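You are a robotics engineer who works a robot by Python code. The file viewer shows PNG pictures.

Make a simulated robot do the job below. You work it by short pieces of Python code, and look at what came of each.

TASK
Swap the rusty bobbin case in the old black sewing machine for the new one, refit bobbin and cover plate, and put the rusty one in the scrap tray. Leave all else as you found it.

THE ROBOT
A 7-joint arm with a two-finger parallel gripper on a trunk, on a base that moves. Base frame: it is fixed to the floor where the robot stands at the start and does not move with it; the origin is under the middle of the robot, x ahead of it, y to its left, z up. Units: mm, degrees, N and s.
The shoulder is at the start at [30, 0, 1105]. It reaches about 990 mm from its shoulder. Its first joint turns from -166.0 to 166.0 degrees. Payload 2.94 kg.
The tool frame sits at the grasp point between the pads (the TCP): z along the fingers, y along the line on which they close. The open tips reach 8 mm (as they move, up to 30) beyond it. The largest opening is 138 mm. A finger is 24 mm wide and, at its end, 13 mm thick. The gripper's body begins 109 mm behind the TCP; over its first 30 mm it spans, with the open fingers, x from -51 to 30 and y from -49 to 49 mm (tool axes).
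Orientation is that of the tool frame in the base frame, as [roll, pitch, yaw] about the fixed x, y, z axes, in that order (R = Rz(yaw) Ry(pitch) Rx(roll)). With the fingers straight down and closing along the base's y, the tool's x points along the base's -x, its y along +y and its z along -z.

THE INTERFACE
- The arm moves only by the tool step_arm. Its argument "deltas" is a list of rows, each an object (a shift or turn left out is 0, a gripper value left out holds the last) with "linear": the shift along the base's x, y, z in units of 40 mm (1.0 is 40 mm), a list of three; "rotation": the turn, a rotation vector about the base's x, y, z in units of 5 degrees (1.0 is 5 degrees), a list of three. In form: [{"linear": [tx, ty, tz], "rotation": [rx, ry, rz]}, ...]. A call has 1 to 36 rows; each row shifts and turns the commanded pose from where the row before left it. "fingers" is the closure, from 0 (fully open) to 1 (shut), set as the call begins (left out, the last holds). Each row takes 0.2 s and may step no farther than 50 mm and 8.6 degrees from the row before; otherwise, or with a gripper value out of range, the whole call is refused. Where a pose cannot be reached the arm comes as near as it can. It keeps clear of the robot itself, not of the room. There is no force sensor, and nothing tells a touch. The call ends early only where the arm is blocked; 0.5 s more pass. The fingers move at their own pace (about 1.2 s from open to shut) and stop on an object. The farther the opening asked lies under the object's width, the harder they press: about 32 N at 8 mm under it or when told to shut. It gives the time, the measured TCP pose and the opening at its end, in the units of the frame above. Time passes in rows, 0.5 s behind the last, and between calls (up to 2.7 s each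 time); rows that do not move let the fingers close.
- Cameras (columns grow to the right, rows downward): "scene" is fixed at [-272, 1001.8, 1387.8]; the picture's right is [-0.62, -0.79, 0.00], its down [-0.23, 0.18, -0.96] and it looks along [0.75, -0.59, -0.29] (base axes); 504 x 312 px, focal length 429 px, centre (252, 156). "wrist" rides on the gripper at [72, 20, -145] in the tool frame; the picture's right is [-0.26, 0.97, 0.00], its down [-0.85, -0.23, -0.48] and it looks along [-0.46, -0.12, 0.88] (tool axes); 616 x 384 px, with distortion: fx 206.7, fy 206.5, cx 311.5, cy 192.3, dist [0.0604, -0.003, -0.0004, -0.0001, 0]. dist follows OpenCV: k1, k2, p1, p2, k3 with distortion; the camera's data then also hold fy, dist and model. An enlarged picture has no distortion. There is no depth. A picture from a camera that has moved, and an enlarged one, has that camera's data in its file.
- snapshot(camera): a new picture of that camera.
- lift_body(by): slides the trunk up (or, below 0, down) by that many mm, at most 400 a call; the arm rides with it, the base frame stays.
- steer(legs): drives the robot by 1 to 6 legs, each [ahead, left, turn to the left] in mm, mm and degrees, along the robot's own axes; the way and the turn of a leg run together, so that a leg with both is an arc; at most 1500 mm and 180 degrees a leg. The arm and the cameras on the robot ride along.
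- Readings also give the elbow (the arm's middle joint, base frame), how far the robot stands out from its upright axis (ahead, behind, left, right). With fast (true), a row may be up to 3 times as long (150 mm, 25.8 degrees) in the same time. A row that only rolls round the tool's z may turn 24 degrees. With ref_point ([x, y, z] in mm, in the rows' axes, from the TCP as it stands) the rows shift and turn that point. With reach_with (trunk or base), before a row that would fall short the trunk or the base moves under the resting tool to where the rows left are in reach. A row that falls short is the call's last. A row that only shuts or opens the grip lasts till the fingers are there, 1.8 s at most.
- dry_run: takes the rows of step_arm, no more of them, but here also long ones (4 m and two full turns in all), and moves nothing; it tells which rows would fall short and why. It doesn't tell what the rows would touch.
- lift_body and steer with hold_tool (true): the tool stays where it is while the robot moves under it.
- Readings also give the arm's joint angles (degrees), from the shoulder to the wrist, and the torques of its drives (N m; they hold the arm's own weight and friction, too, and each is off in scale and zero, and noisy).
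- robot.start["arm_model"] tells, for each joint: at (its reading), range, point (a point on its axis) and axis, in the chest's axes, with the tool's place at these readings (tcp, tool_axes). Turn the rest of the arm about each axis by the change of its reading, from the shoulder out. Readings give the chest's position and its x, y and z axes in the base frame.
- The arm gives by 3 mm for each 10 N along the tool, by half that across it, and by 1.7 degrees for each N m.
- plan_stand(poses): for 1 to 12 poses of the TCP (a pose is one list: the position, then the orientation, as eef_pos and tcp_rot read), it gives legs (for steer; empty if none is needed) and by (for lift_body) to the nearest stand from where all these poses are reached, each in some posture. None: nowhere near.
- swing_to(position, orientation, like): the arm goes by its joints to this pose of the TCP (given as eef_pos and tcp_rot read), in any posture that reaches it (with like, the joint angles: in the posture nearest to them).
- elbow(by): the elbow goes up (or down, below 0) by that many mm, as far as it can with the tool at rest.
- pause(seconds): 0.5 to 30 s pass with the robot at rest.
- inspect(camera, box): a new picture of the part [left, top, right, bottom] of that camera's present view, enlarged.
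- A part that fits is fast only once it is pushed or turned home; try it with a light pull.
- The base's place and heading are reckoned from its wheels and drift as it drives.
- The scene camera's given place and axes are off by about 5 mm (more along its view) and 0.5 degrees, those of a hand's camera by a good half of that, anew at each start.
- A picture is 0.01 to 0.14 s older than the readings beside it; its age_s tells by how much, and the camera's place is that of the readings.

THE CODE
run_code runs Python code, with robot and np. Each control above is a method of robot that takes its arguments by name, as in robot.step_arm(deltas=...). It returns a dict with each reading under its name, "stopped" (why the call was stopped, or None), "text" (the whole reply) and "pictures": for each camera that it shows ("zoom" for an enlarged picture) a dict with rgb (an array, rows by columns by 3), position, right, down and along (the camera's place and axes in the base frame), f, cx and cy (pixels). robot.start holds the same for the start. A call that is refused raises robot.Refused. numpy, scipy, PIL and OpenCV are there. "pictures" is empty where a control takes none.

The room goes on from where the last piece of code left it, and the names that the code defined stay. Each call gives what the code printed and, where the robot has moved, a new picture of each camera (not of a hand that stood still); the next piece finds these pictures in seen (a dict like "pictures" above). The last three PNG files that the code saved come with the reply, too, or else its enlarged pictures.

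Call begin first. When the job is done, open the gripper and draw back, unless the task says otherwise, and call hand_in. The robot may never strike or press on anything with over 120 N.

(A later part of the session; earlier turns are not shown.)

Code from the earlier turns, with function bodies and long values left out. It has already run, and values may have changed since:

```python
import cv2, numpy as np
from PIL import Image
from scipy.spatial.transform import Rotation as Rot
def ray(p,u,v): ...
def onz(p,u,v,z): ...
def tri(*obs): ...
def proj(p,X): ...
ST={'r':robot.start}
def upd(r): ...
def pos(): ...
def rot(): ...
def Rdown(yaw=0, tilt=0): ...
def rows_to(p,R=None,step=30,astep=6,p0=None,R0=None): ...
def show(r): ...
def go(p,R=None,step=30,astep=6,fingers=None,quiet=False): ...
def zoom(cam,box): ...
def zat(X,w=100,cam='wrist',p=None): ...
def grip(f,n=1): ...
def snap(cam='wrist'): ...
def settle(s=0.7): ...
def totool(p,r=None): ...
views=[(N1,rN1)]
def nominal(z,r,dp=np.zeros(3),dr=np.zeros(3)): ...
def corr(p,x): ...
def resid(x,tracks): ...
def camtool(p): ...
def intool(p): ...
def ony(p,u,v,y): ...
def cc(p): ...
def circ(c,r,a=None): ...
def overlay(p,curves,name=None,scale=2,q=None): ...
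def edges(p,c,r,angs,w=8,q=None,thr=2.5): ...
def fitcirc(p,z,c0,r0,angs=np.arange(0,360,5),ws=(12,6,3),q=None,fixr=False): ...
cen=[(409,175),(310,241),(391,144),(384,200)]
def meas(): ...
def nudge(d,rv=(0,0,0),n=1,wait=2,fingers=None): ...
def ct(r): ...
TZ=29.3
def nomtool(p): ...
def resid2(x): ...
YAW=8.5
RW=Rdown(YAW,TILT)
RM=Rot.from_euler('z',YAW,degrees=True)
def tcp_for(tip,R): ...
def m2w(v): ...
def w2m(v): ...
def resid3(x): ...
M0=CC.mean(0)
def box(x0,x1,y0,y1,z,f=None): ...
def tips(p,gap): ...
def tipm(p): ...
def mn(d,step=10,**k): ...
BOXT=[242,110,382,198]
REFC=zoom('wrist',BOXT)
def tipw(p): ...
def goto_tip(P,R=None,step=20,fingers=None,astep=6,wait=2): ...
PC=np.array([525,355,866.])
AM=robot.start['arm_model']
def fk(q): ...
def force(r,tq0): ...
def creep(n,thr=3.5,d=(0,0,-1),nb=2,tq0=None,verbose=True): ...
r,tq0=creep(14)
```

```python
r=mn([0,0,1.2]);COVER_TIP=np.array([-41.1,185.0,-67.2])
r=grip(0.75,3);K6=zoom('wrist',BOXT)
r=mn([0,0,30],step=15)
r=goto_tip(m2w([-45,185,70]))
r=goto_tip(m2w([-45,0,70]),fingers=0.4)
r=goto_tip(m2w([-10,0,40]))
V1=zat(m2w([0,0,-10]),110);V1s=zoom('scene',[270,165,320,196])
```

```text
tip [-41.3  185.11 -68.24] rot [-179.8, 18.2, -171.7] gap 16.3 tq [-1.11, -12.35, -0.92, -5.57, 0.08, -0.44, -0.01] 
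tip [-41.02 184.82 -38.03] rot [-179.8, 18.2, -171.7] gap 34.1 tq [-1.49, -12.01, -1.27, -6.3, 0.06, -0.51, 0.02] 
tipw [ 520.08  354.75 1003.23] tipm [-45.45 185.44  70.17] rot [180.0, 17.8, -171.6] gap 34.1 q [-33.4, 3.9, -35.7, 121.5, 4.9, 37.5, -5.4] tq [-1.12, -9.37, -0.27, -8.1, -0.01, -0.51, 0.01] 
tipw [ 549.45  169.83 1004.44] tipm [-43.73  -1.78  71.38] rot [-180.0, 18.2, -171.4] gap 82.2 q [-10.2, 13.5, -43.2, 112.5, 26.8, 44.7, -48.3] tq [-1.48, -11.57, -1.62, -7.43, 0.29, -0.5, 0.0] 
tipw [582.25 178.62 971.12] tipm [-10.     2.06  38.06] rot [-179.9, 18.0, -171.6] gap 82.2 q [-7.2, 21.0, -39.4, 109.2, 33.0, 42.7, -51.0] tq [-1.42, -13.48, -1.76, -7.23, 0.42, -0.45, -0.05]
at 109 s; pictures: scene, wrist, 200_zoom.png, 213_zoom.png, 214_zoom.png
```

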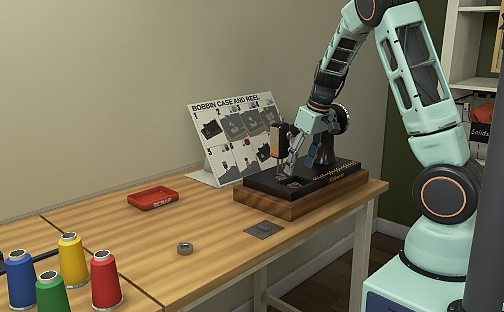

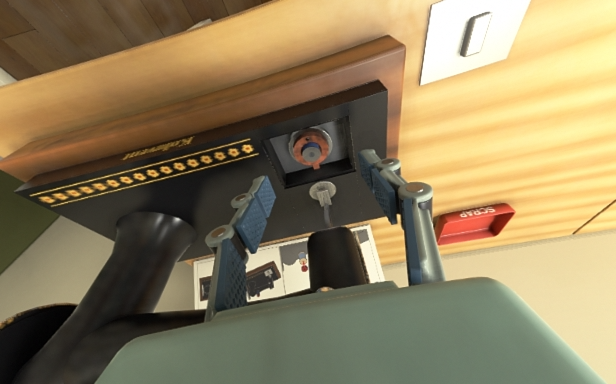

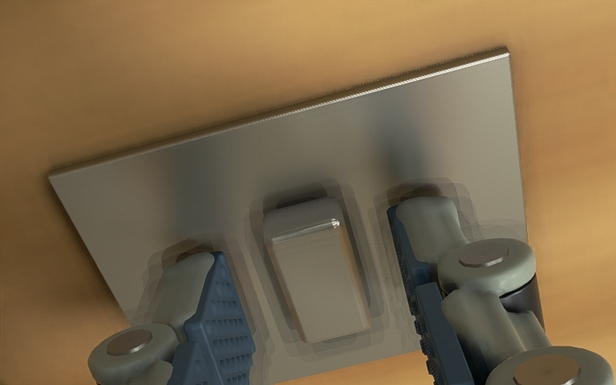

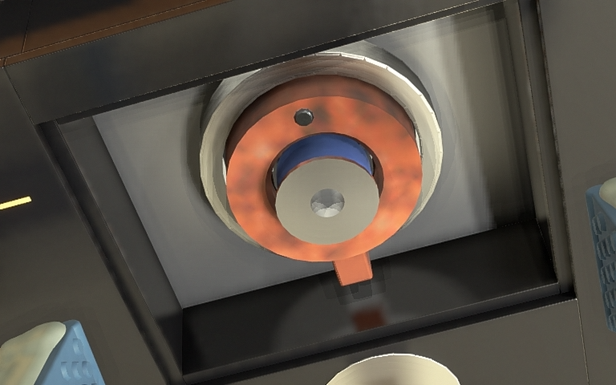

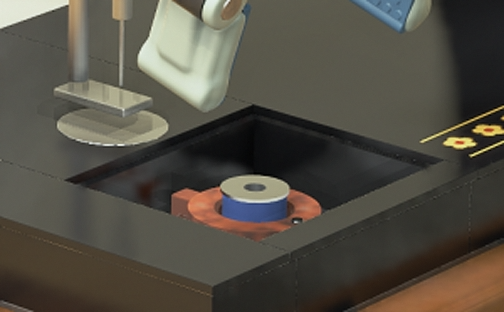

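```python
r=goto_tip(m2w([-35,0,40]))
r=goto_tip(m2w([-35,0,25]),Rdown(YAW,2))
V2=zat(m2w([0,0,-15]),110)
r=goto_tip(m2w([-45,30,35]),Rdown(YAW+40,5))
V3=zat(m2w([0,0,-15]),110)
r=goto_tip(m2w([-45,-10,35]),Rdown(YAW-35,12))
V4=zat(m2w([0,0,-15]),110)
```

```text
tipw [556.74 173.24 972.56] tipm [-36.03   0.51  39.49] rot [-179.9, 18.2, -171.5] gap 82.2 q [-7.5, 17.2, -40.2, 113.7, 31.3, 41.1, -51.8] tq [-1.24, -11.7, -1.58, -7.71, 0.25, -0.27, 0.01] 
tipw [556.48 170.69 960.18] tipm [-36.66  -1.98  27.12] rot [179.9, 1.6, -171.5] gap 82.2 q [-8.0, 29.9, -41.4, 97.5, 23.4, 60.0, -41.4] tq [-1.4, -15.46, -2.97, -7.03, 0.15, -0.12, -0.05] 
tipw [545.01 201.21 968.61] tipm [-43.49  29.91  35.55] rot [180.0, 5.0, -131.4] gap 82.2 q [-3.8, 23.5, -32.6, 102.3, 20.3, 57.3, -77.8] tq [-1.0, -13.96, -1.96, -7.54, 0.24, -0.06, 0.03] 
tipw [549.11 162.55 967.17] tipm [-45.15  -8.94  34.11] rot [179.9, 12.1, 153.5] gap 82.2 q [-20.7, 23.6, -52.4, 110.0, 24.4, 45.1, -8.4] tq [-0.84, -11.49, -3.07, -7.36, 0.03, -0.35, 0.01]
at 116 s; pictures: scene, wrist, 223_zoom.png, 228_zoom.png, 233_zoom.png
```

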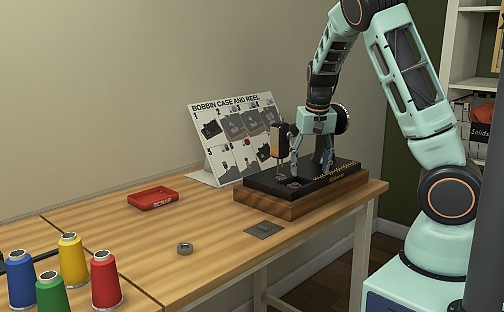

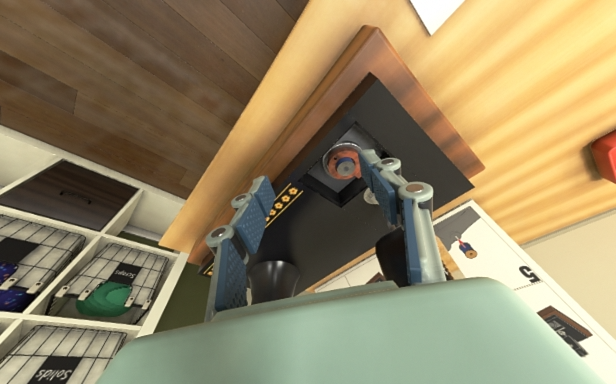

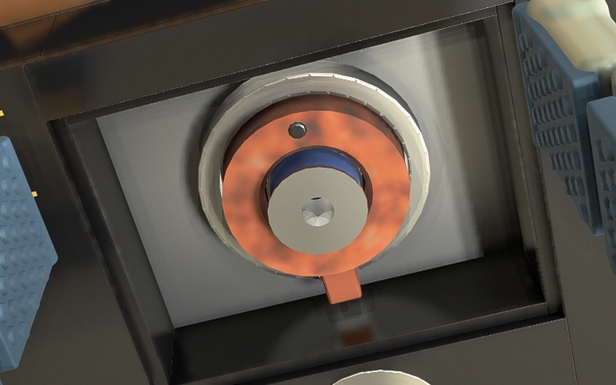

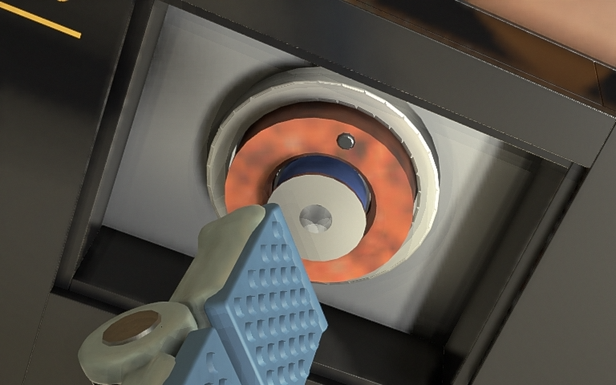

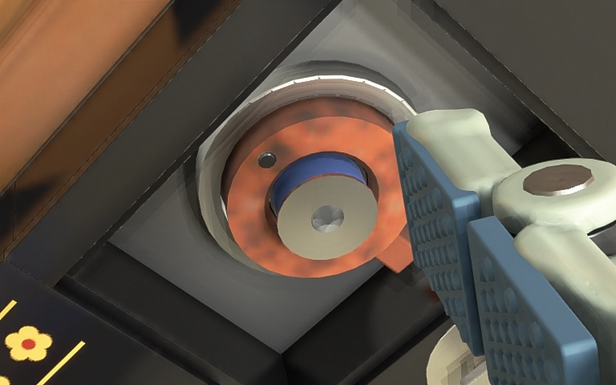

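```python
def T(*ob):
    X,e=tri(*[(cc(p),u,v) for p,u,v in ob]);return w2m(X),e
print('bobbin top',T((V1,327,202),(V2,318,212),(V3,316,218),(V4,327,218)))
print('screw',T((V1,304,117),(V2,297,130),(V3,346,141),(V4,267,160)))
print('lugA',T((V1,341,286),(V2,331,304),(V4,397,273)))
print('lugB',T((V1,373,278),(V2,362,297)))
print('floor far right corner',T((V1,183,307),(V2,175,327),(V4,282,353),(V3,101,225)))
print('recess near right',T((V1,35,125),(V2,47,121)))
for P,uv in [(V1,(35,125)),(V1,(579,298)),(V2,(47,121)),(V2,(566,317)),(V3,(52,291)),(V3,(588,170))]: print('top corner',w2m(onz(cc(P),*uv,M0[2])))
for P,uv in [(V1,(58,127)),(V1,(558,283)),(V2,(67,121)),(V2,(546,303)),(V3,(74,279))]: print('ledge corner',w2m(onz(cc(P),*uv,M0[2]-2.5)))
for zb in (-5,):
  for P,uv in [(V1,(327,202)),(V2,(318,212)),(V3,(316,218)),(V4,(327,218))]:
    c0=onz(cc(P),*uv,M0[2]+zb);c,rr,e=fitcirc(P,M0[2]+zb,c0,9.5,ws=(6,3));print('bobbin',w2m(c),rr,e)
```

```text
bobbin top (array([-3.23,  0.58, -1.85]), array([0.52, 0.98, 0.73, 0.48]))
screw (array([-18.83,   0.55,  -7.62]), array([0.59, 1.11, 0.75, 0.44]))
lugA (array([ 24.91,  -2.92, -11.03]), array([0.78, 0.75, 0.32]))
lugB (array([ 24.35,   4.08, -10.02]), array([0.8, 0.8]))
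floor far right corner (array([ 29.41, -39.86, -21.87]), array([0.84, 1.13, 0.39, 0.98]))
recess near right (array([-39.21, -41.99,   6.14]), array([0.86, 0.86]))
top corner [-35.68 -43.25   0.  ]
top corner [34.65 45.45  0.  ]
top corner [-36.93 -44.69   0.  ]
top corner [33.63 43.74  0.  ]
top corner [ 35.08 -42.51   0.  ]
top corner [-35.57  45.15   0.  ]
ledge corner [-32.76 -40.48  -2.5 ]
ledge corner [31.45 41.94 -2.5 ]
ledge corner [-34.93 -41.79  -2.5 ]
ledge corner [30.85 40.51 -2.5 ]
ledge corner [ 32.23 -39.42  -2.5 ]
bobbin [-0.88  0.76 -5.  ] 10.0364513051675 0.026760621268441476
bobbin [-1.78 -0.72 -5.  ] 10.075859866000222 0.021993322869236387
bobbin [-0.44  1.1  -5.  ] 10.121396458194425 0.03231867700858615
bobbin [-1.72 -0.36 -5.  ] 10.09986098716961 0.05252483443006284
at 116 s; pictures: none, as the robot has not moved
```

```python
rs=[]
for (z,r),uv in zip(views,cen):
    c0=onz(cc(z),*uv,872.4);c,rr,e=fitcirc(z,872.4,c0,19.4);rs.append(rr);print(c,rr)
RC=np.mean(rs);print('RC',RC)
def circ3(p,uv,z,R,angs=np.arange(0,360,4),ws=(10,5,3)):
    q=cc(p);c0=onz(q,*uv,z) if len(uv)==2 else np.array(uv,float)
    c,rr,e=fitcirc(p,c0[2],c0,R,angs=angs,ws=ws)
    return q['position']+(c-q['position'])*R/rr,e
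VV=[V1,V2,V3,V4];cuv=[(324,178),(316,192),(320,199),(319,196)]
CEN=[]
for P,uv in zip(VV,cuv):
    c,e=circ3(P,uv,M0[2]-10,RC,ws=(8,4,3));CEN.append(c);print(w2m(c),e)
C0=np.mean(CEN,0);print('case top centre',w2m(C0))
def shifted(p,d):
    q=dict(p);q['position']=p['position']+d;return q
VR=[shifted(P,C0-c) for P,c in zip(VV,CEN)];U1,U2,U3,U4=VR
print('bobbin top',T((U1,327,202),(U2,318,212),(U3,316,218),(U4,327,218)))
print('screw',T((U1,304,117),(U2,297,130),(U3,346,141),(U4,267,160)))
print('lugA',T((U1,341,286),(U2,331,304),(U4,397,273)))
print('lugB',T((U1,373,278),(U2,362,297)))
print('floor far right corner',T((U1,183,307),(U2,175,327),(U4,282,353),(U3,101,225)))
print('far left top',T((U1,579,298),(U2,566,317)),'near left',T((U2,511,4),(U3,588,170)))
ims=[overlay(P,[circ(C0,RC),circ(C0+[0,0,7],9.9),circ(C0-[0,0,7],23.5),circ(C0-[0,0,13.7],24),box(-35.5,35.5,-44.3,44.3,0)],scale=1.5) for P in VR]
Image.fromarray(np.vstack([np.hstack(ims[:2]),np.hstack(ims[2:])])).save('o.png')
```

```text
[551.71 576.08 872.4 ] 19.359522766254706
[550.9  576.35 872.4 ] 19.422671214272274
[551.33 577.35 872.4 ] 19.435267431202462
[552.   576.53 872.4 ] 19.405849027078315
RC 19.40582760970194
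[ -0.5    0.71 -11.87] 0.03597825046159464
[ -1.93  -0.72 -11.03] 0.04337775469761951
[ -0.75   1.08 -10.82] 0.04047678356670481
[ -1.77  -0.38 -11.22] 0.021686424719703723
case top centre [ -1.24   0.17 -11.23]
bobbin top (array([-1.23,  0.25, -5.  ]), array([0.07, 0.17, 0.11, 0.02]))
screw (array([-17.03,   0.2 , -10.95]), array([0.03, 0.05, 0.06, 0.07]))
lugA (array([ 26.73,  -2.99, -13.04]), array([0.06, 0.11, 0.14]))
lugB (array([ 27.2 ,   4.02, -13.56]), array([0.02, 0.02]))
floor far right corner (array([ 31.93, -40.85, -25.33]), array([0.18, 0.13, 0.1 , 0.21]))
far left top (array([32.9 , 44.55,  1.68]), array([0.2, 0.2])) near left (array([-37.37,  43.29,   2.76]), array([0.07, 0.07]))
at 116 s; pictures: o.png
```

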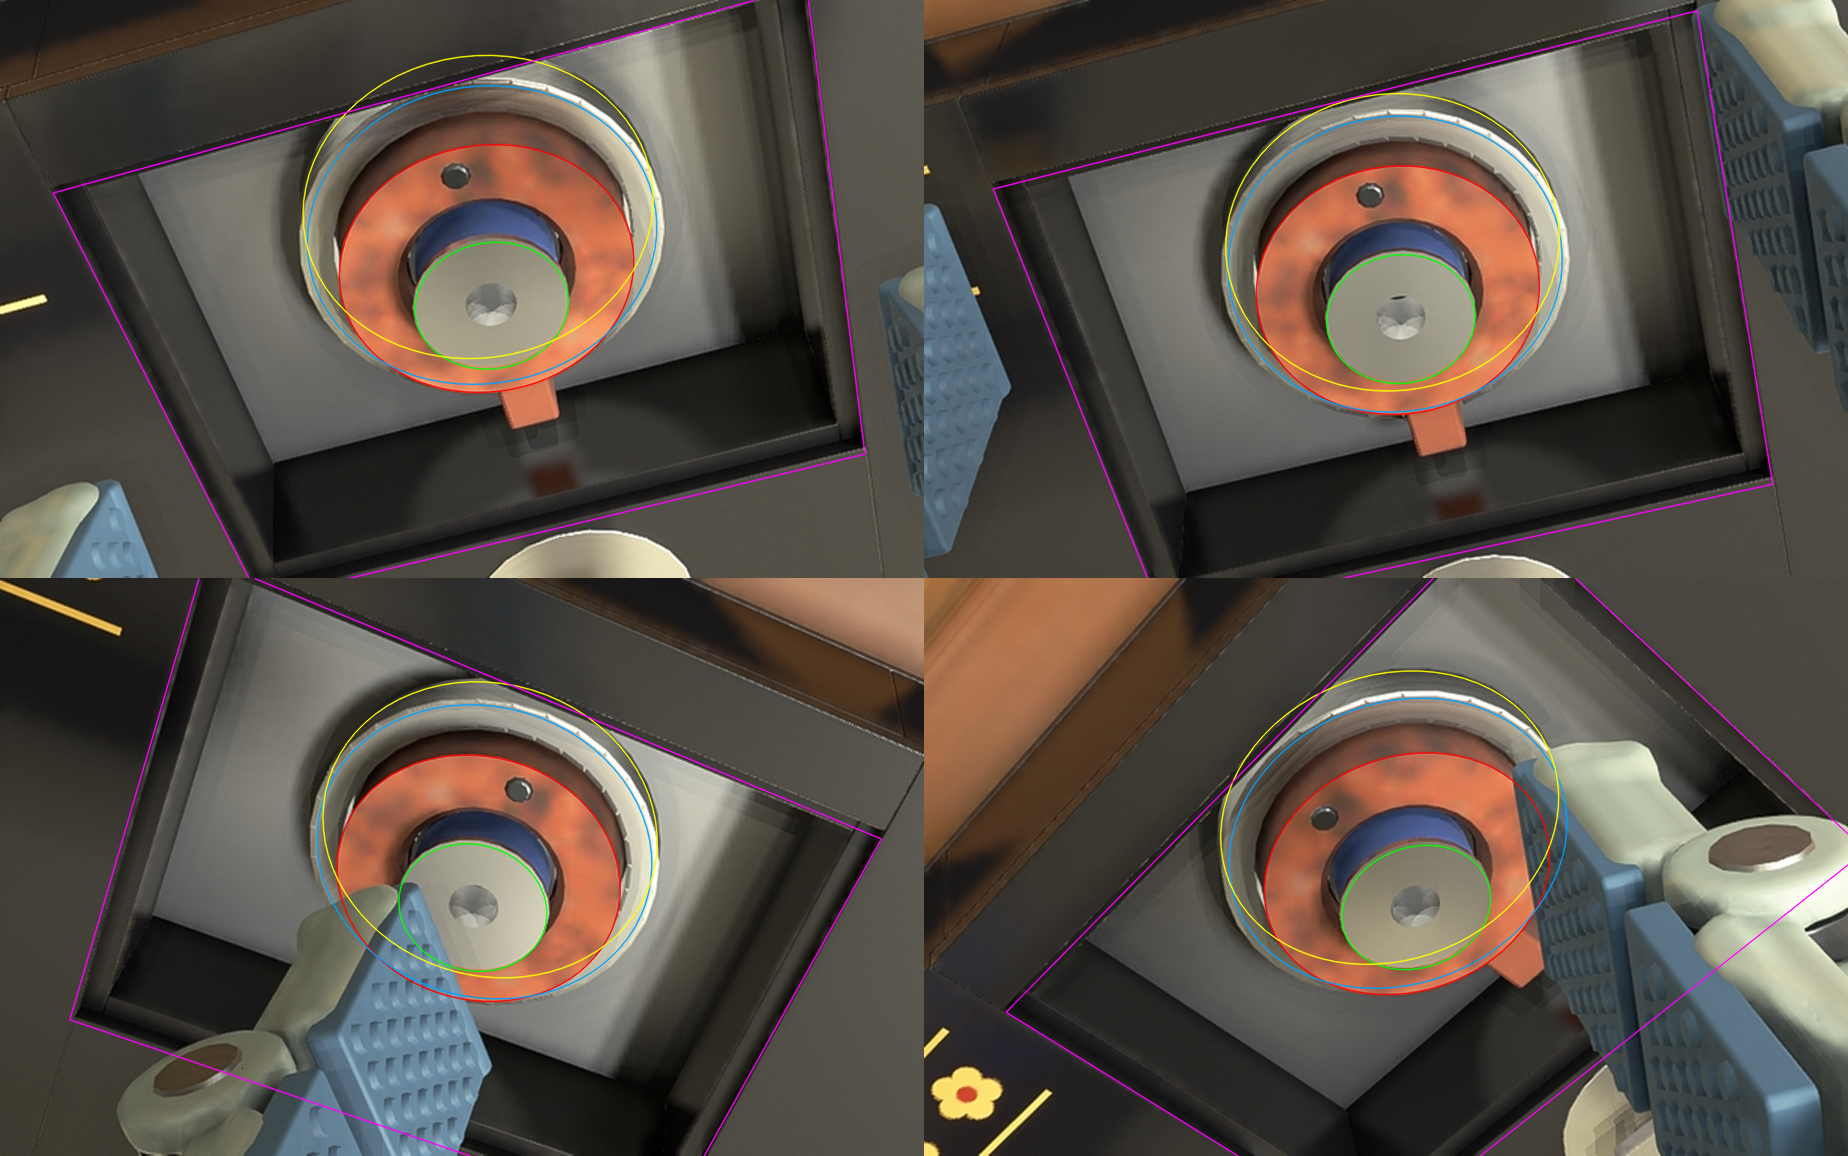

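```python
for zb in (-4,-4.5,-5):
  out=[]
  for P in VR:
    c,rr,e=fitcirc(P,M0[2]+zb,C0,9.9,ws=(6,3));out.append(np.r_[w2m(c)[:2],rr])
  print(zb,np.mean(out,0),np.std(out,0))
CM=w2m(C0)
r=goto_tip(m2w([-35,0,35]),RW,fingers=0.79)
r=goto_tip(m2w([CM[0]+7,CM[1],12]),RW,step=10)
BOXZ=[257,130,367,199]
def rel(p,cguess,R,angs=np.arange(0,360,4),ws=(12,6,3),name='o.png'):
    c,e=circ3(p,cguess,None,R,angs,ws)
    d=RM.inv().apply(tipw(p)-c)
    if name: overlay(p,[circ(c,R)]+tips(p,ST['r']['finger_gap']),name)
    print('centre m',w2m(c),'tip - centre',d,'e',round(e,3));return d,c
Y1=zoom('wrist',BOXZ)
d,c=rel(Y1,C0+[0,0,6.5],9.95)
```

```text
-4 [-1.82  0.28 10.03] [0.05 0.16 0.02]
-4.5 [-1.5   0.23 10.06] [0.02 0.09 0.02]
-5 [-1.19  0.17 10.08] [0.02 0.01 0.02]
tipw [556.96 171.37 967.86] tipm [-36.08  -1.37  34.8 ] rot [-180.0, 18.0, -171.6] gap 28.7 q [-5.2, 17.4, -37.7, 114.0, 31.2, 40.0, -52.0] tq [-1.6, -12.33, -1.88, -7.37, 0.28, -0.3, -0.01] 
tipw [599.57 179.12 946.61] tipm [ 7.2  -0.   13.55] rot [180.0, 17.9, -171.7] gap 28.7 q [-4.8, 25.3, -36.6, 107.7, 36.7, 40.5, -53.1] tq [-1.34, -14.62, -1.98, -7.34, 0.32, -0.42, -0.03] 
centre m [-4.06  0.68  0.95] tip - centre [11.26 -0.68 12.6 ] e 0.13
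at 120 s; pictures: scene, wrist, o.png
```

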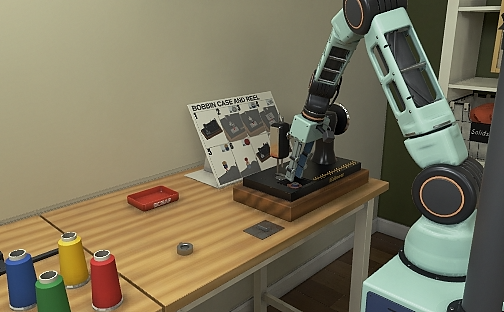

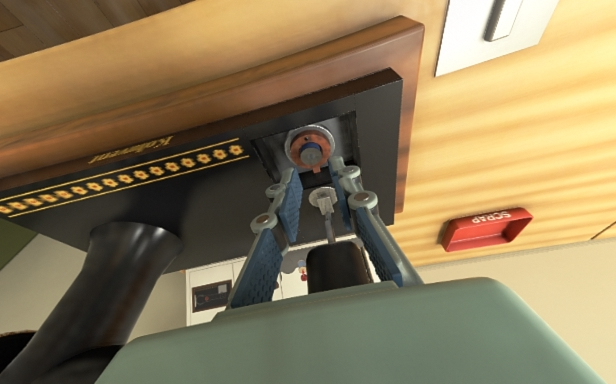

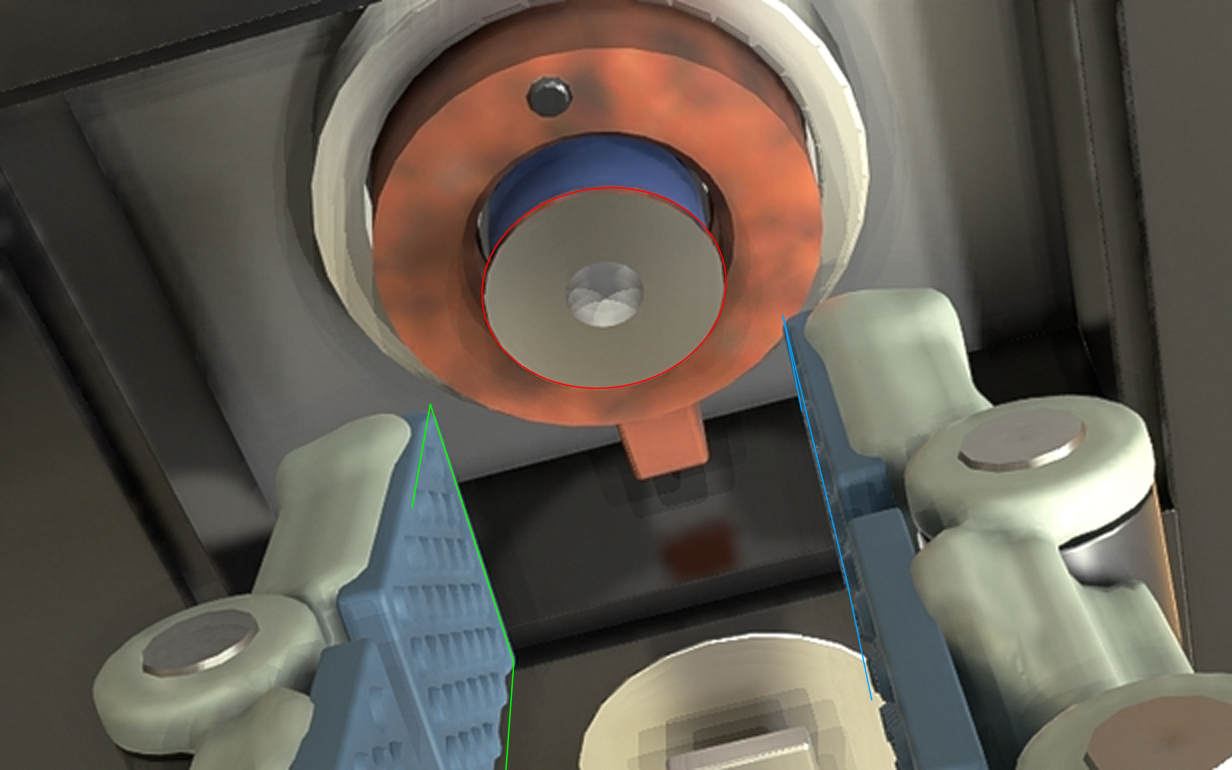

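```python
d,c=rel(Y1,C0,RC,name=None)
r=mn([7-d[0],-d[1],-(d[2]-10)])
Y2=zoom('wrist',BOXZ)
d,c=rel(Y2,C0,RC)
Image.fromarray(zoom('scene',[255,100,335,200])['rgb']).save('s.png')
```

```text
centre m [ -0.07   0.05 -10.39] tip - centre [ 7.27 -0.06 23.94] e 0.028
tip [ 5.83  0.4  -2.06] rot [180.0, 17.9, -171.7] gap 28.7 tq [-0.64, -14.07, -2.08, -7.14, 0.39, -0.43, -0.05] 
centre m [ -0.75   0.37 -12.68] tip - centre [ 6.59  0.03 10.62] e 0.036
at 121 s; pictures: scene, wrist, o.png, s.png
```

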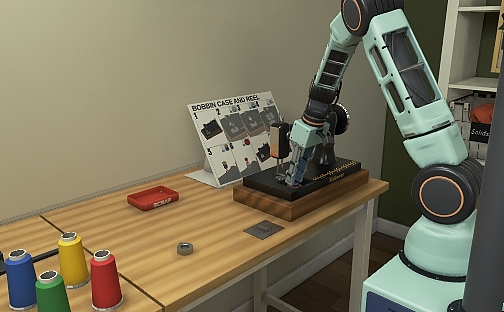

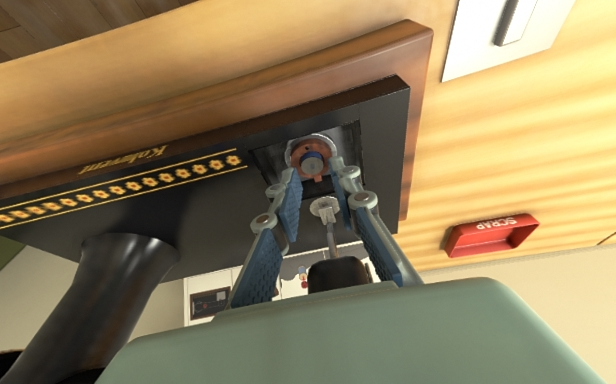

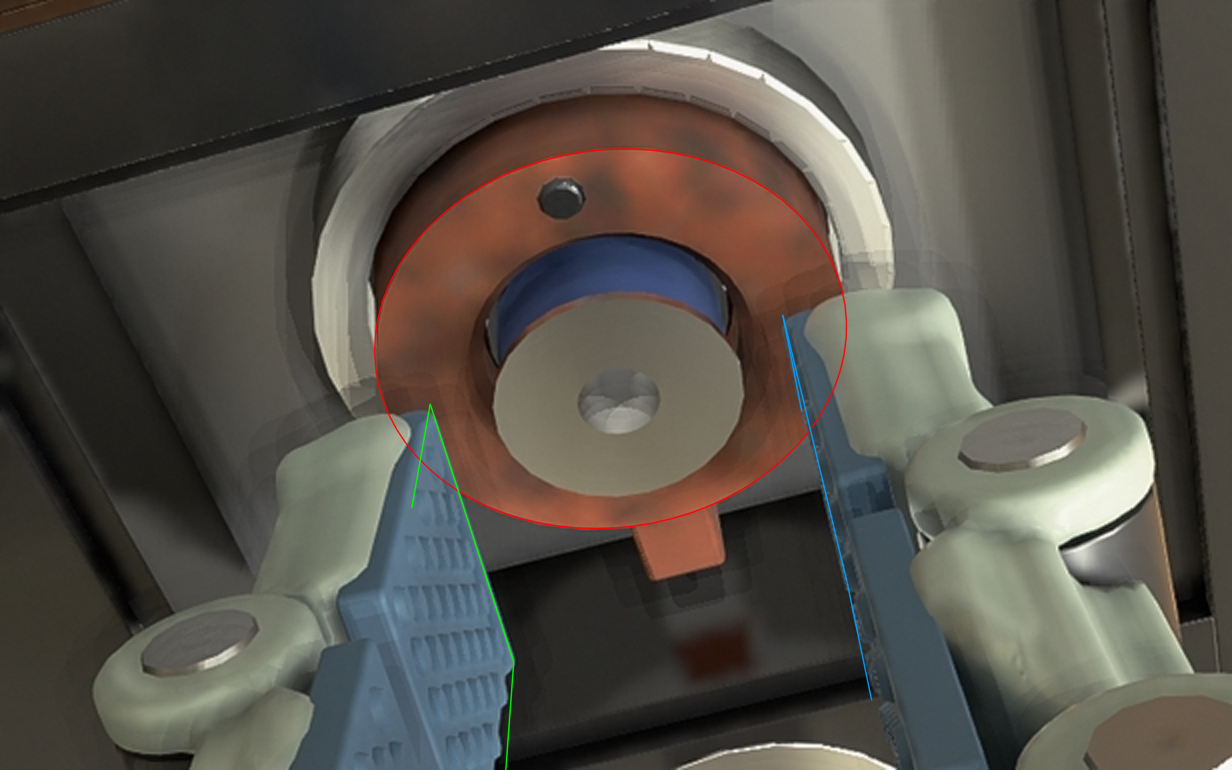

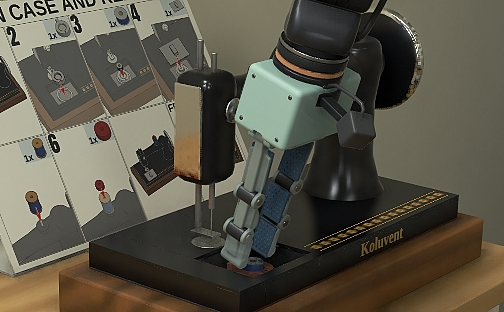

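```python
r,tq0=creep(10,thr=2.8)
Y3=zoom('wrist',BOXZ)
d,c=rel(Y3,C0,RC,ws=(16,6,3))
```

```text
0 tipm [ 5.85  0.17 -2.1 ] F [0. 0. 0.] gap 28.7 
1 tipm [ 6.17  0.13 -3.59] F [ 0.   -0.02 -0.01] gap 28.7 
2 tipm [ 5.81  0.6  -6.01] F [-0.27  0.03  0.4 ] gap 28.7 
3 tipm [ 6.8   0.96 -6.11] F [-0.21 -0.08  0.44] gap 28.7 
4 tipm [ 6.26 -0.5  -7.42] F [-0.16  0.05  0.48] gap 28.7 
5 tipm [ 6.37 -0.52 -7.63] F [0.07 0.1  2.91] gap 28.7 
centre m [ -0.59  -0.41 -12.34] tip - centre [ 6.96 -0.1   4.71] e 0.038
at 125 s; pictures: scene, wrist, o.png
```

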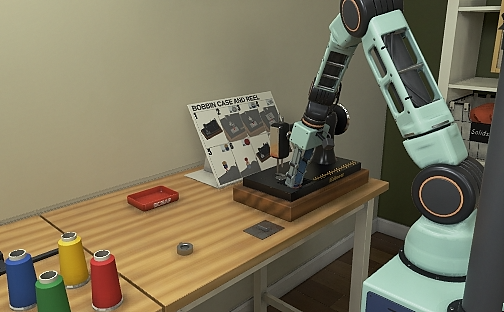

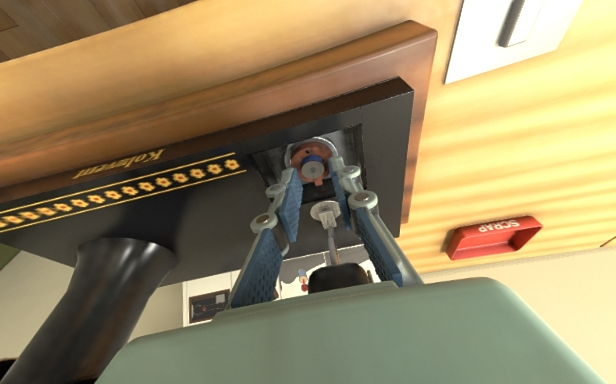

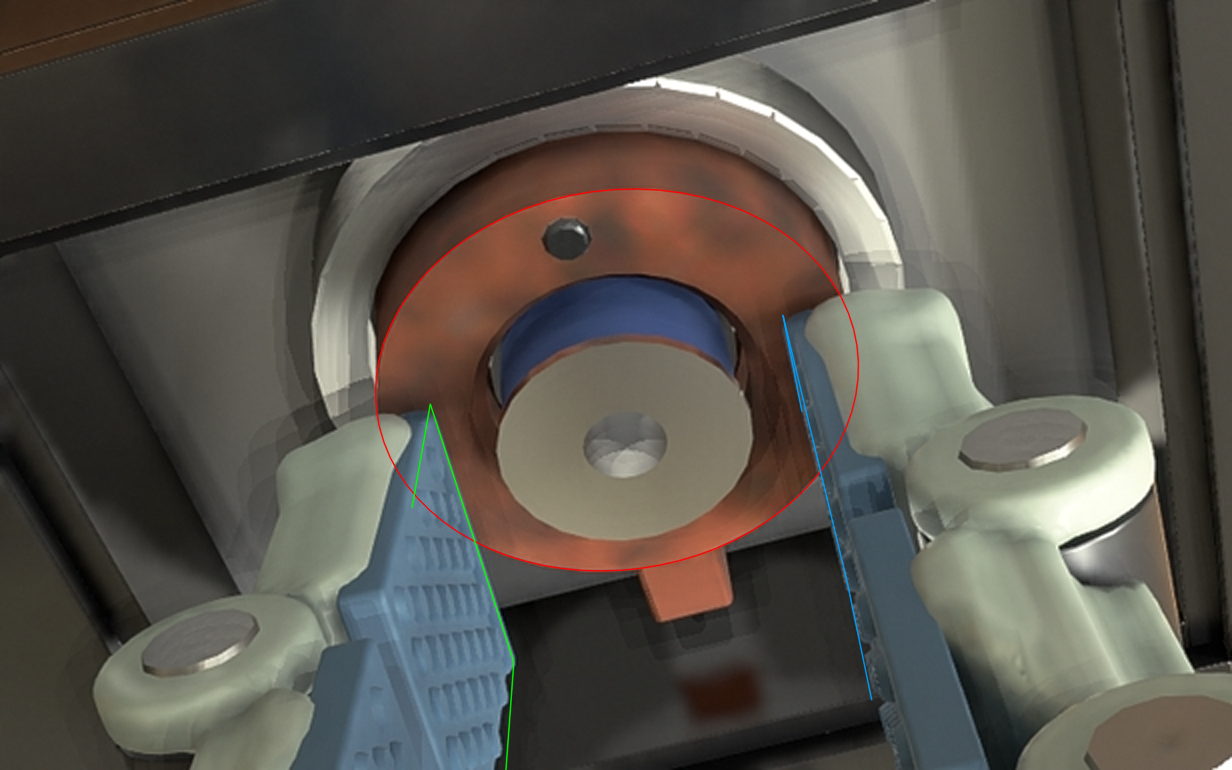

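```python
r=mn([0,0,1.3])
r=grip(0.84);r=grip(0.91,3);r=settle();show(r);print(force(r,tq0))
REFB=zoom('wrist',BOXZ);dREFB,c=rel(REFB,C0,RC,angs=np.r_[110:250:3,-40:40:3],ws=(16,6,3),name='o1.png')
for i in range(5):
    r=mn([0,0,1.5]);print(force(r,tq0))
Y4=zoom('wrist',BOXZ);Image.fromarray(Y4['rgb']).save('o2.png')
Image.fromarray(zoom('scene',[270,165,320,196])['rgb']).save('s.png')
```

```text
tip [ 6.48  0.5  -5.73] rot [180.0, 17.9, -171.7] gap 28.7 tq [-1.16, -15.01, -2.34, -7.38, 0.35, -0.34, -0.03] 
t 128.0 pos [589.7, 179.6, 956.2] rot [-180.0, 18.1, -171.4] gap 21.0 stopped None
[-0.3  -0.07  0.52]
centre m [  0.41   1.11 -12.75] tip - centre [6.69 0.28 5.68] e 0.035
tip [ 6.64 -0.64 -4.54] rot [-180.0, 18.1, -171.4] gap 21.0 tq [-1.37, -15.06, -2.51, -7.22, 0.25, -0.28, -0.02] 
[ 0.19 -0.04 -0.18]
tip [ 6.43  0.44 -4.16] rot [-180.0, 18.1, -171.4] gap 21.0 tq [-1.42, -15.42, -2.15, -6.96, 0.42, -0.42, -0.02] 
[-0.44 -0.2   0.04]
tip [ 5.08 -0.98 -2.02] rot [-180.0, 18.1, -171.3] gap 21.0 tq [-0.95, -14.19, -2.06, -7.28, 0.37, -0.33, -0.04] 
[-0.94  0.1   1.69]
tip [ 6.72  0.11 -0.74] rot [-180.0, 18.1, -171.3] gap 21.0 tq [-1.27, -15.08, -2.32, -7.12, 0.3, -0.28, 0.01] 
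[ 0.05 -0.14 -0.  ]
tip [ 6.44 -0.53 -0.82] rot [-180.0, 18.1, -171.4] gap 21.0 tq [-1.06, -14.61, -2.23, -7.16, 0.33, -0.31, -0.03] 
[-0.4   0.04  0.88]
at 132 s; pictures: scene, wrist, o1.png, o2.png, s.png
```

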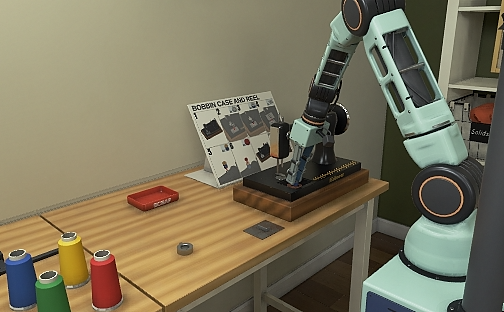

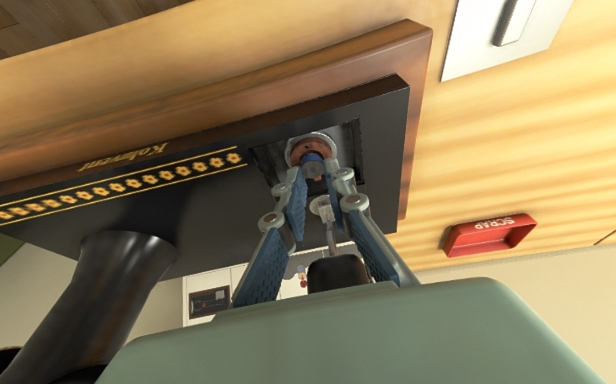

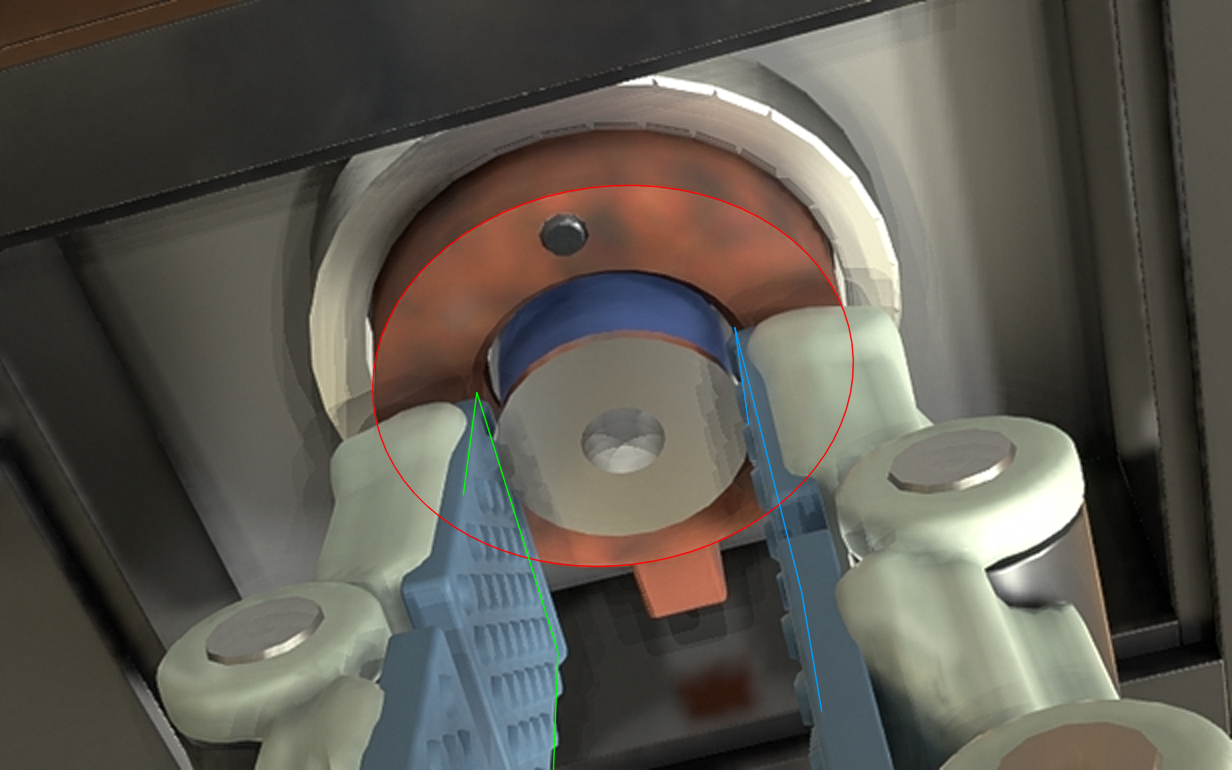

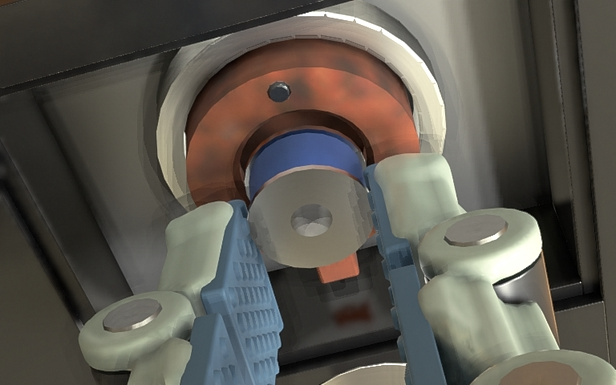

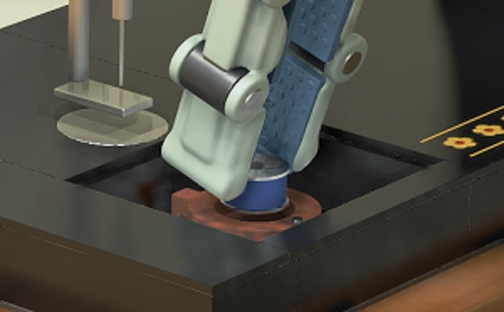

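```python
r=mn([0,0,12]);r=mn([-5,0,22]);r=mn([-35,0,15])
r=goto_tip(m2w([-35,290,50]))
r=goto_tip(m2w([-35,290,-55]),step=15)
Y5=zoom('wrist',BOXZ)
r,tq0=creep(14,thr=2.8)
Y6=zoom('wrist',BOXZ);Y6s=zoom('scene',[200,222,260,260])
```

```text
tip [ 5.32  1.08 12.54] rot [180.0, 17.9, -171.3] gap 21.0 tq [-0.98, -14.2, -2.25, -7.4, 0.43, -0.4, -0.07] 
tip [ 0.26  0.09 33.58] rot [180.0, 18.0, -171.3] gap 21.0 tq [-0.72, -14.71, -2.45, -7.65, 0.25, -0.31, -0.03] 
tip [-35.23   1.87  49.45] rot [180.0, 17.9, -171.4] gap 21.0 tq [-1.55, -11.71, -1.7, -7.84, 0.23, -0.29, 0.01] 
tipw [514.14 456.89 982.27] tipm [-36.23 287.34  49.21] rot [-180.0, 18.1, -171.3] gap 21.0 q [-48.2, 9.8, -36.7, 119.3, 3.6, 35.2, 9.8] tq [-0.71, -9.79, -0.66, -7.85, 0.07, -0.47, -0.06] 
tipw [515.38 462.5  878.95] tipm [-34.17 292.71 -54.11] rot [-179.9, 18.0, -171.8] gap 21.0 q [-39.2, 21.8, -27.2, 124.6, 15.7, 19.0, 1.2] tq [-0.66, -13.36, -1.26, -6.02, 0.09, -0.5, -0.08] 
0 tipm [-33.98 292.75 -55.42] F [0. 0. 0.] gap 21.0 
1 tipm [-34.41 291.01 -56.1 ] F [-0.09 -0.03 -0.03] gap 21.0 
2 tipm [-34.87 291.51 -56.49] F [ 0.18 -0.09 -0.56] gap 21.0 
3 tipm [-34.39 291.06 -56.86] F [ 0.26 -0.01 -0.69] gap 21.0 
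4 tipm [-33.72 291.34 -58.66] F [0.04 0.04 0.09] gap 21.0 
5 tipm [-33.74 291.41 -60.33] F [ 0.38 -0.08 -0.53] gap 21.0 
6 tipm [-33.75 291.41 -60.33] F [ 0.22 -0.05 -0.6 ] gap 21.0 
7 tipm [-34.9  292.79 -62.56] F [ 0.26 -0.02 -0.59] gap 21.0 
8 tipm [-33.98 290.67 -63.43] F [ 0.5  -0.08 -1.43] gap 21.0 
9 tipm [-33.32 290.59 -64.76] F [ 0.32 -0.07 -0.71] gap 21.0 
10 tipm [-33.2  290.58 -65.05] F [0.77 0.14 0.34] gap 21.0 
11 tipm [-33.16 290.58 -65.12] F [ 0.35 -0.02  2.27] gap 21.0 
12 tipm [-33.2  290.61 -65.07] F [0.13 0.28 3.97] gap 21.0
at 150 s; pictures: scene, wrist, 293_zoom.png, 320_zoom.png, 321_zoom.png
```

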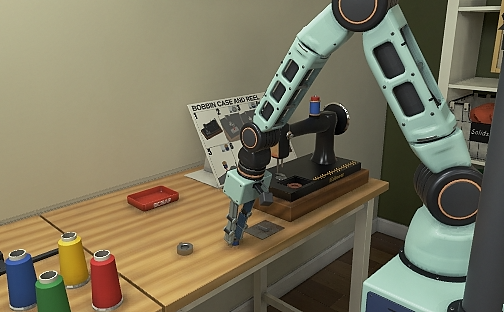

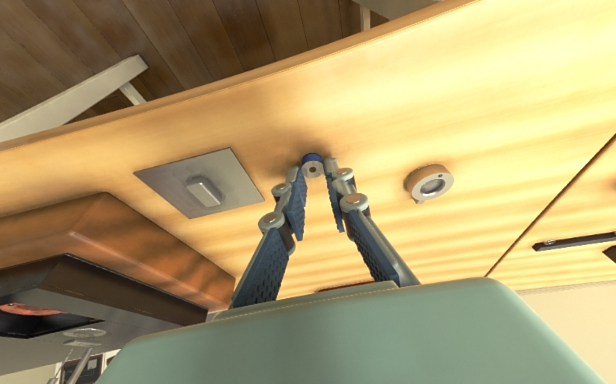

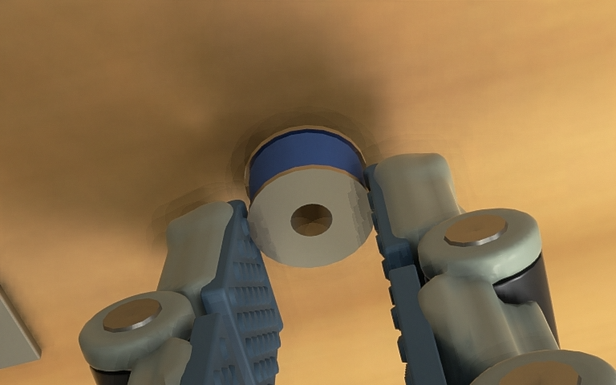

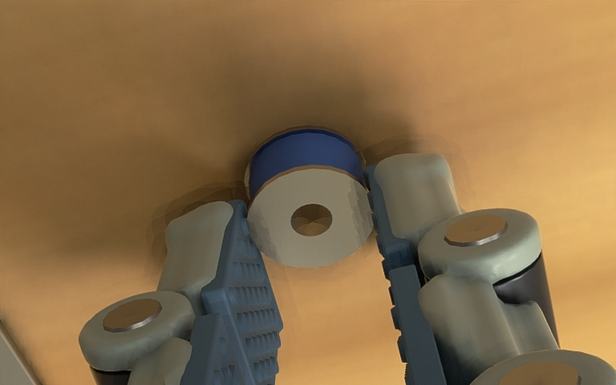

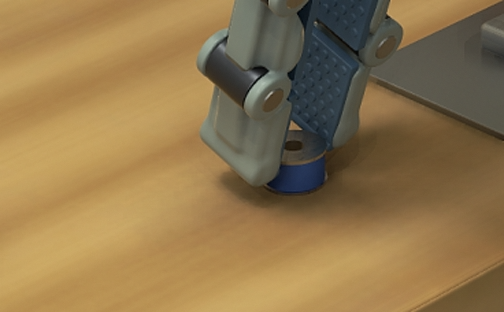

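```python
r=mn([0,0,1.5]);BOB_TIP=np.array([-33.6,291.0,-65.0])
r=grip(0.78,3);Y7=zoom('wrist',BOXZ)
r=mn([0,0,30],step=15)
r=goto_tip(m2w([-40,290,55]),fingers=0.668)
r=goto_tip(m2w([-40,0,55]))
r=goto_tip(m2w([CM[0]+6,CM[1],15]),step=12)
BOXC=[252,120,372,195]
Q1=zoom('wrist',BOXC)
d,c=rel(Q1,C0,RC,ws=(16,6,3))
```

```text
tip [-33.24 290.6  -65.1 ] rot [-180.0, 18.0, -171.9] gap 21.0 tq [-0.96, -11.97, -1.18, -4.84, 0.03, -0.23, -0.01] 
tip [-35.39 291.71 -37.42] rot [-180.0, 18.0, -171.9] gap 30.2 tq [-0.5, -12.0, -1.36, -6.03, 0.06, -0.66, -0.06] 
tipw [512.88 460.27 991.56] tipm [-36.97 290.86  58.5 ] rot [-179.9, 18.2, -171.3] gap 45.6 q [-48.0, 8.4, -35.7, 119.2, 1.6, 36.3, 11.8] tq [-0.85, -9.56, -0.54, -7.81, 0.07, -0.68, -0.01] 
tipw [552.08 170.57 986.09] tipm [-41.02  -1.44  53.03] rot [180.0, 18.0, -171.3] gap 45.6 q [-8.8, 16.0, -42.4, 113.2, 30.2, 43.0, -51.7] tq [-1.38, -12.18, -1.93, -7.4, 0.3, -0.46, 0.0] 
tipw [597.09 178.13 947.35] tipm [ 4.61 -0.61 14.29] rot [179.9, 17.9, -171.9] gap 45.6 q [-5.5, 25.3, -37.6, 107.8, 37.0, 41.0, -53.3] tq [-1.07, -15.08, -2.04, -7.05, 0.43, -0.43, -0.04] 
centre m [ -1.14  -0.6  -11.25] tip - centre [ 5.75 -0.01 25.54] e 0.043
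at 159 s; pictures: scene, wrist, o.png
```

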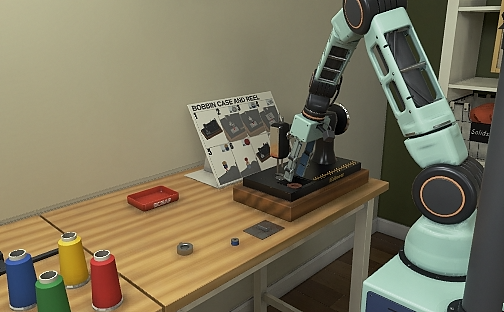

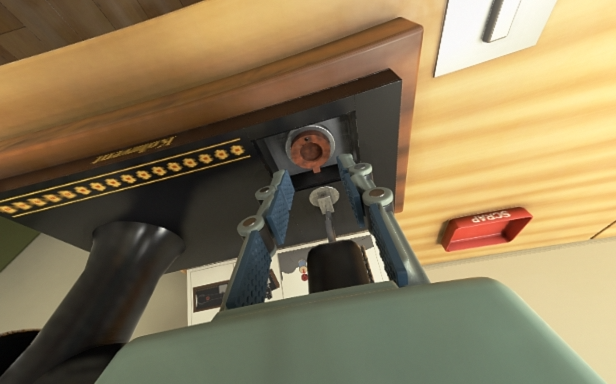

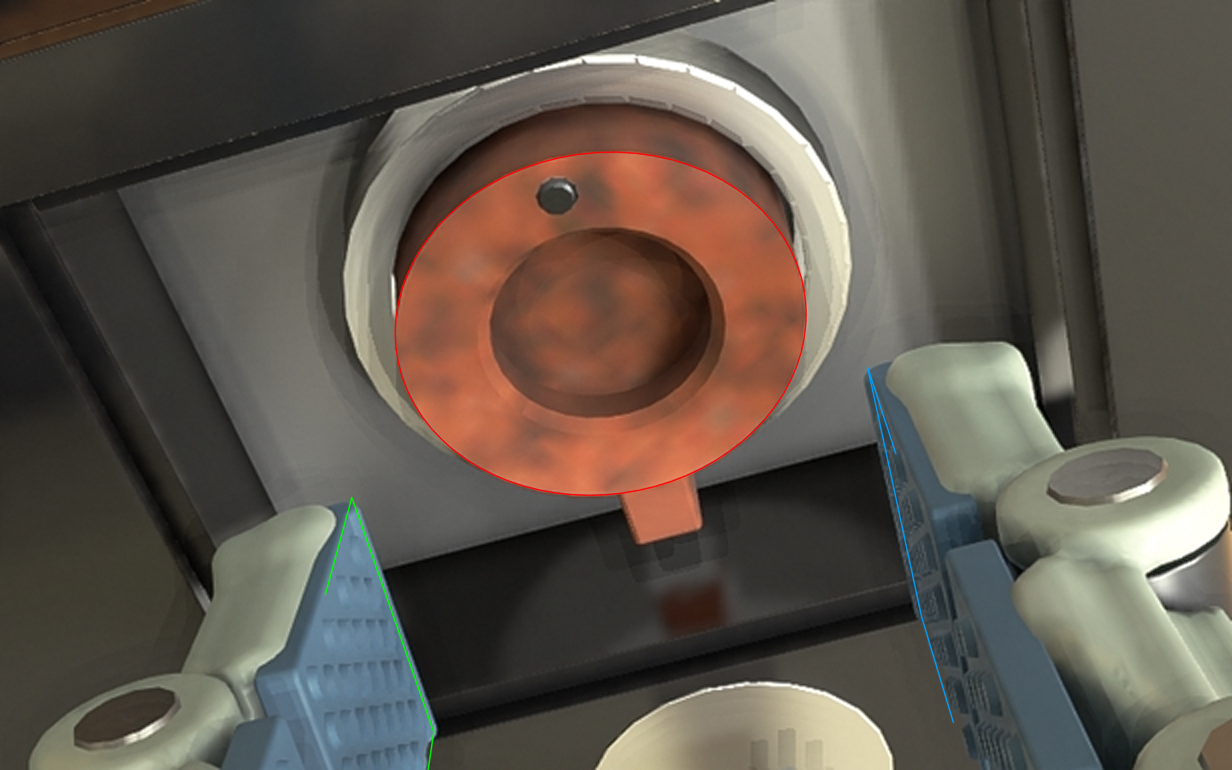

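```python
r=mn([0,0,-12]);r=mn([0,0,-9])
Q2=zoom('wrist',BOXC);d,c=rel(Q2,C0,RC,ws=(16,6,3),name=None)
r,tq0=creep(10,thr=2.5)
Q3=zoom('wrist',BOXC);d,c=rel(Q3,C0,RC,ws=(16,6,3))
Image.fromarray(zoom('scene',[255,100,335,200])['rgb']).save('s.png')
```

```text
tip [ 5.72 -0.44  3.77] rot [179.9, 17.9, -171.9] gap 45.6 tq [-1.41, -14.98, -2.45, -6.83, 0.26, -0.35, 0.02] 
tip [ 4.48 -1.42 -6.19] rot [179.9, 17.9, -171.9] gap 45.6 tq [-1.2, -15.05, -2.29, -6.73, 0.3, -0.37, -0.01] 
centre m [ -0.79  -1.04 -12.18] tip - centre [ 5.28 -0.38  5.99] e 0.039
0 tipm [ 3.88  0.29 -7.04] F [0. 0. 0.] gap 45.6 
1 tipm [ 4.59  1.11 -8.5 ] F [-0.14  0.03  0.41] gap 45.6 
2 tipm [ 4.76  0.61 -8.94] F [-0.15 -0.03 -0.21] gap 45.6 
3 tipm [  6.53   0.65 -10.04] F [ 0.15 -0.01  0.03] gap 45.6 
4 tipm [  4.81   0.97 -11.36] F [ 0.05  0.01 -0.24] gap 45.6 
5 tipm [  5.62   1.09 -12.04] F [-0.01 -0.16 -0.02] gap 45.6 
6 tipm [  5.5    0.99 -11.95] F [ 0.17 -0.02 -0.08] gap 45.6 
7 tipm [  4.62   1.28 -12.86] F [ 0.19 -0.12 -0.03] gap 45.6 
8 tipm [  6.31   0.62 -14.85] F [0.46 0.04 0.67] gap 45.6 
9 tipm [  5.78   0.6  -15.48] F [-0.68  0.32  5.13] gap 45.6 
centre m [  0.37  -0.29 -13.55] tip - centre [ 5.42  0.89 -1.92] e 0.039
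at 167 s; pictures: scene, wrist, o.png, s.png
```

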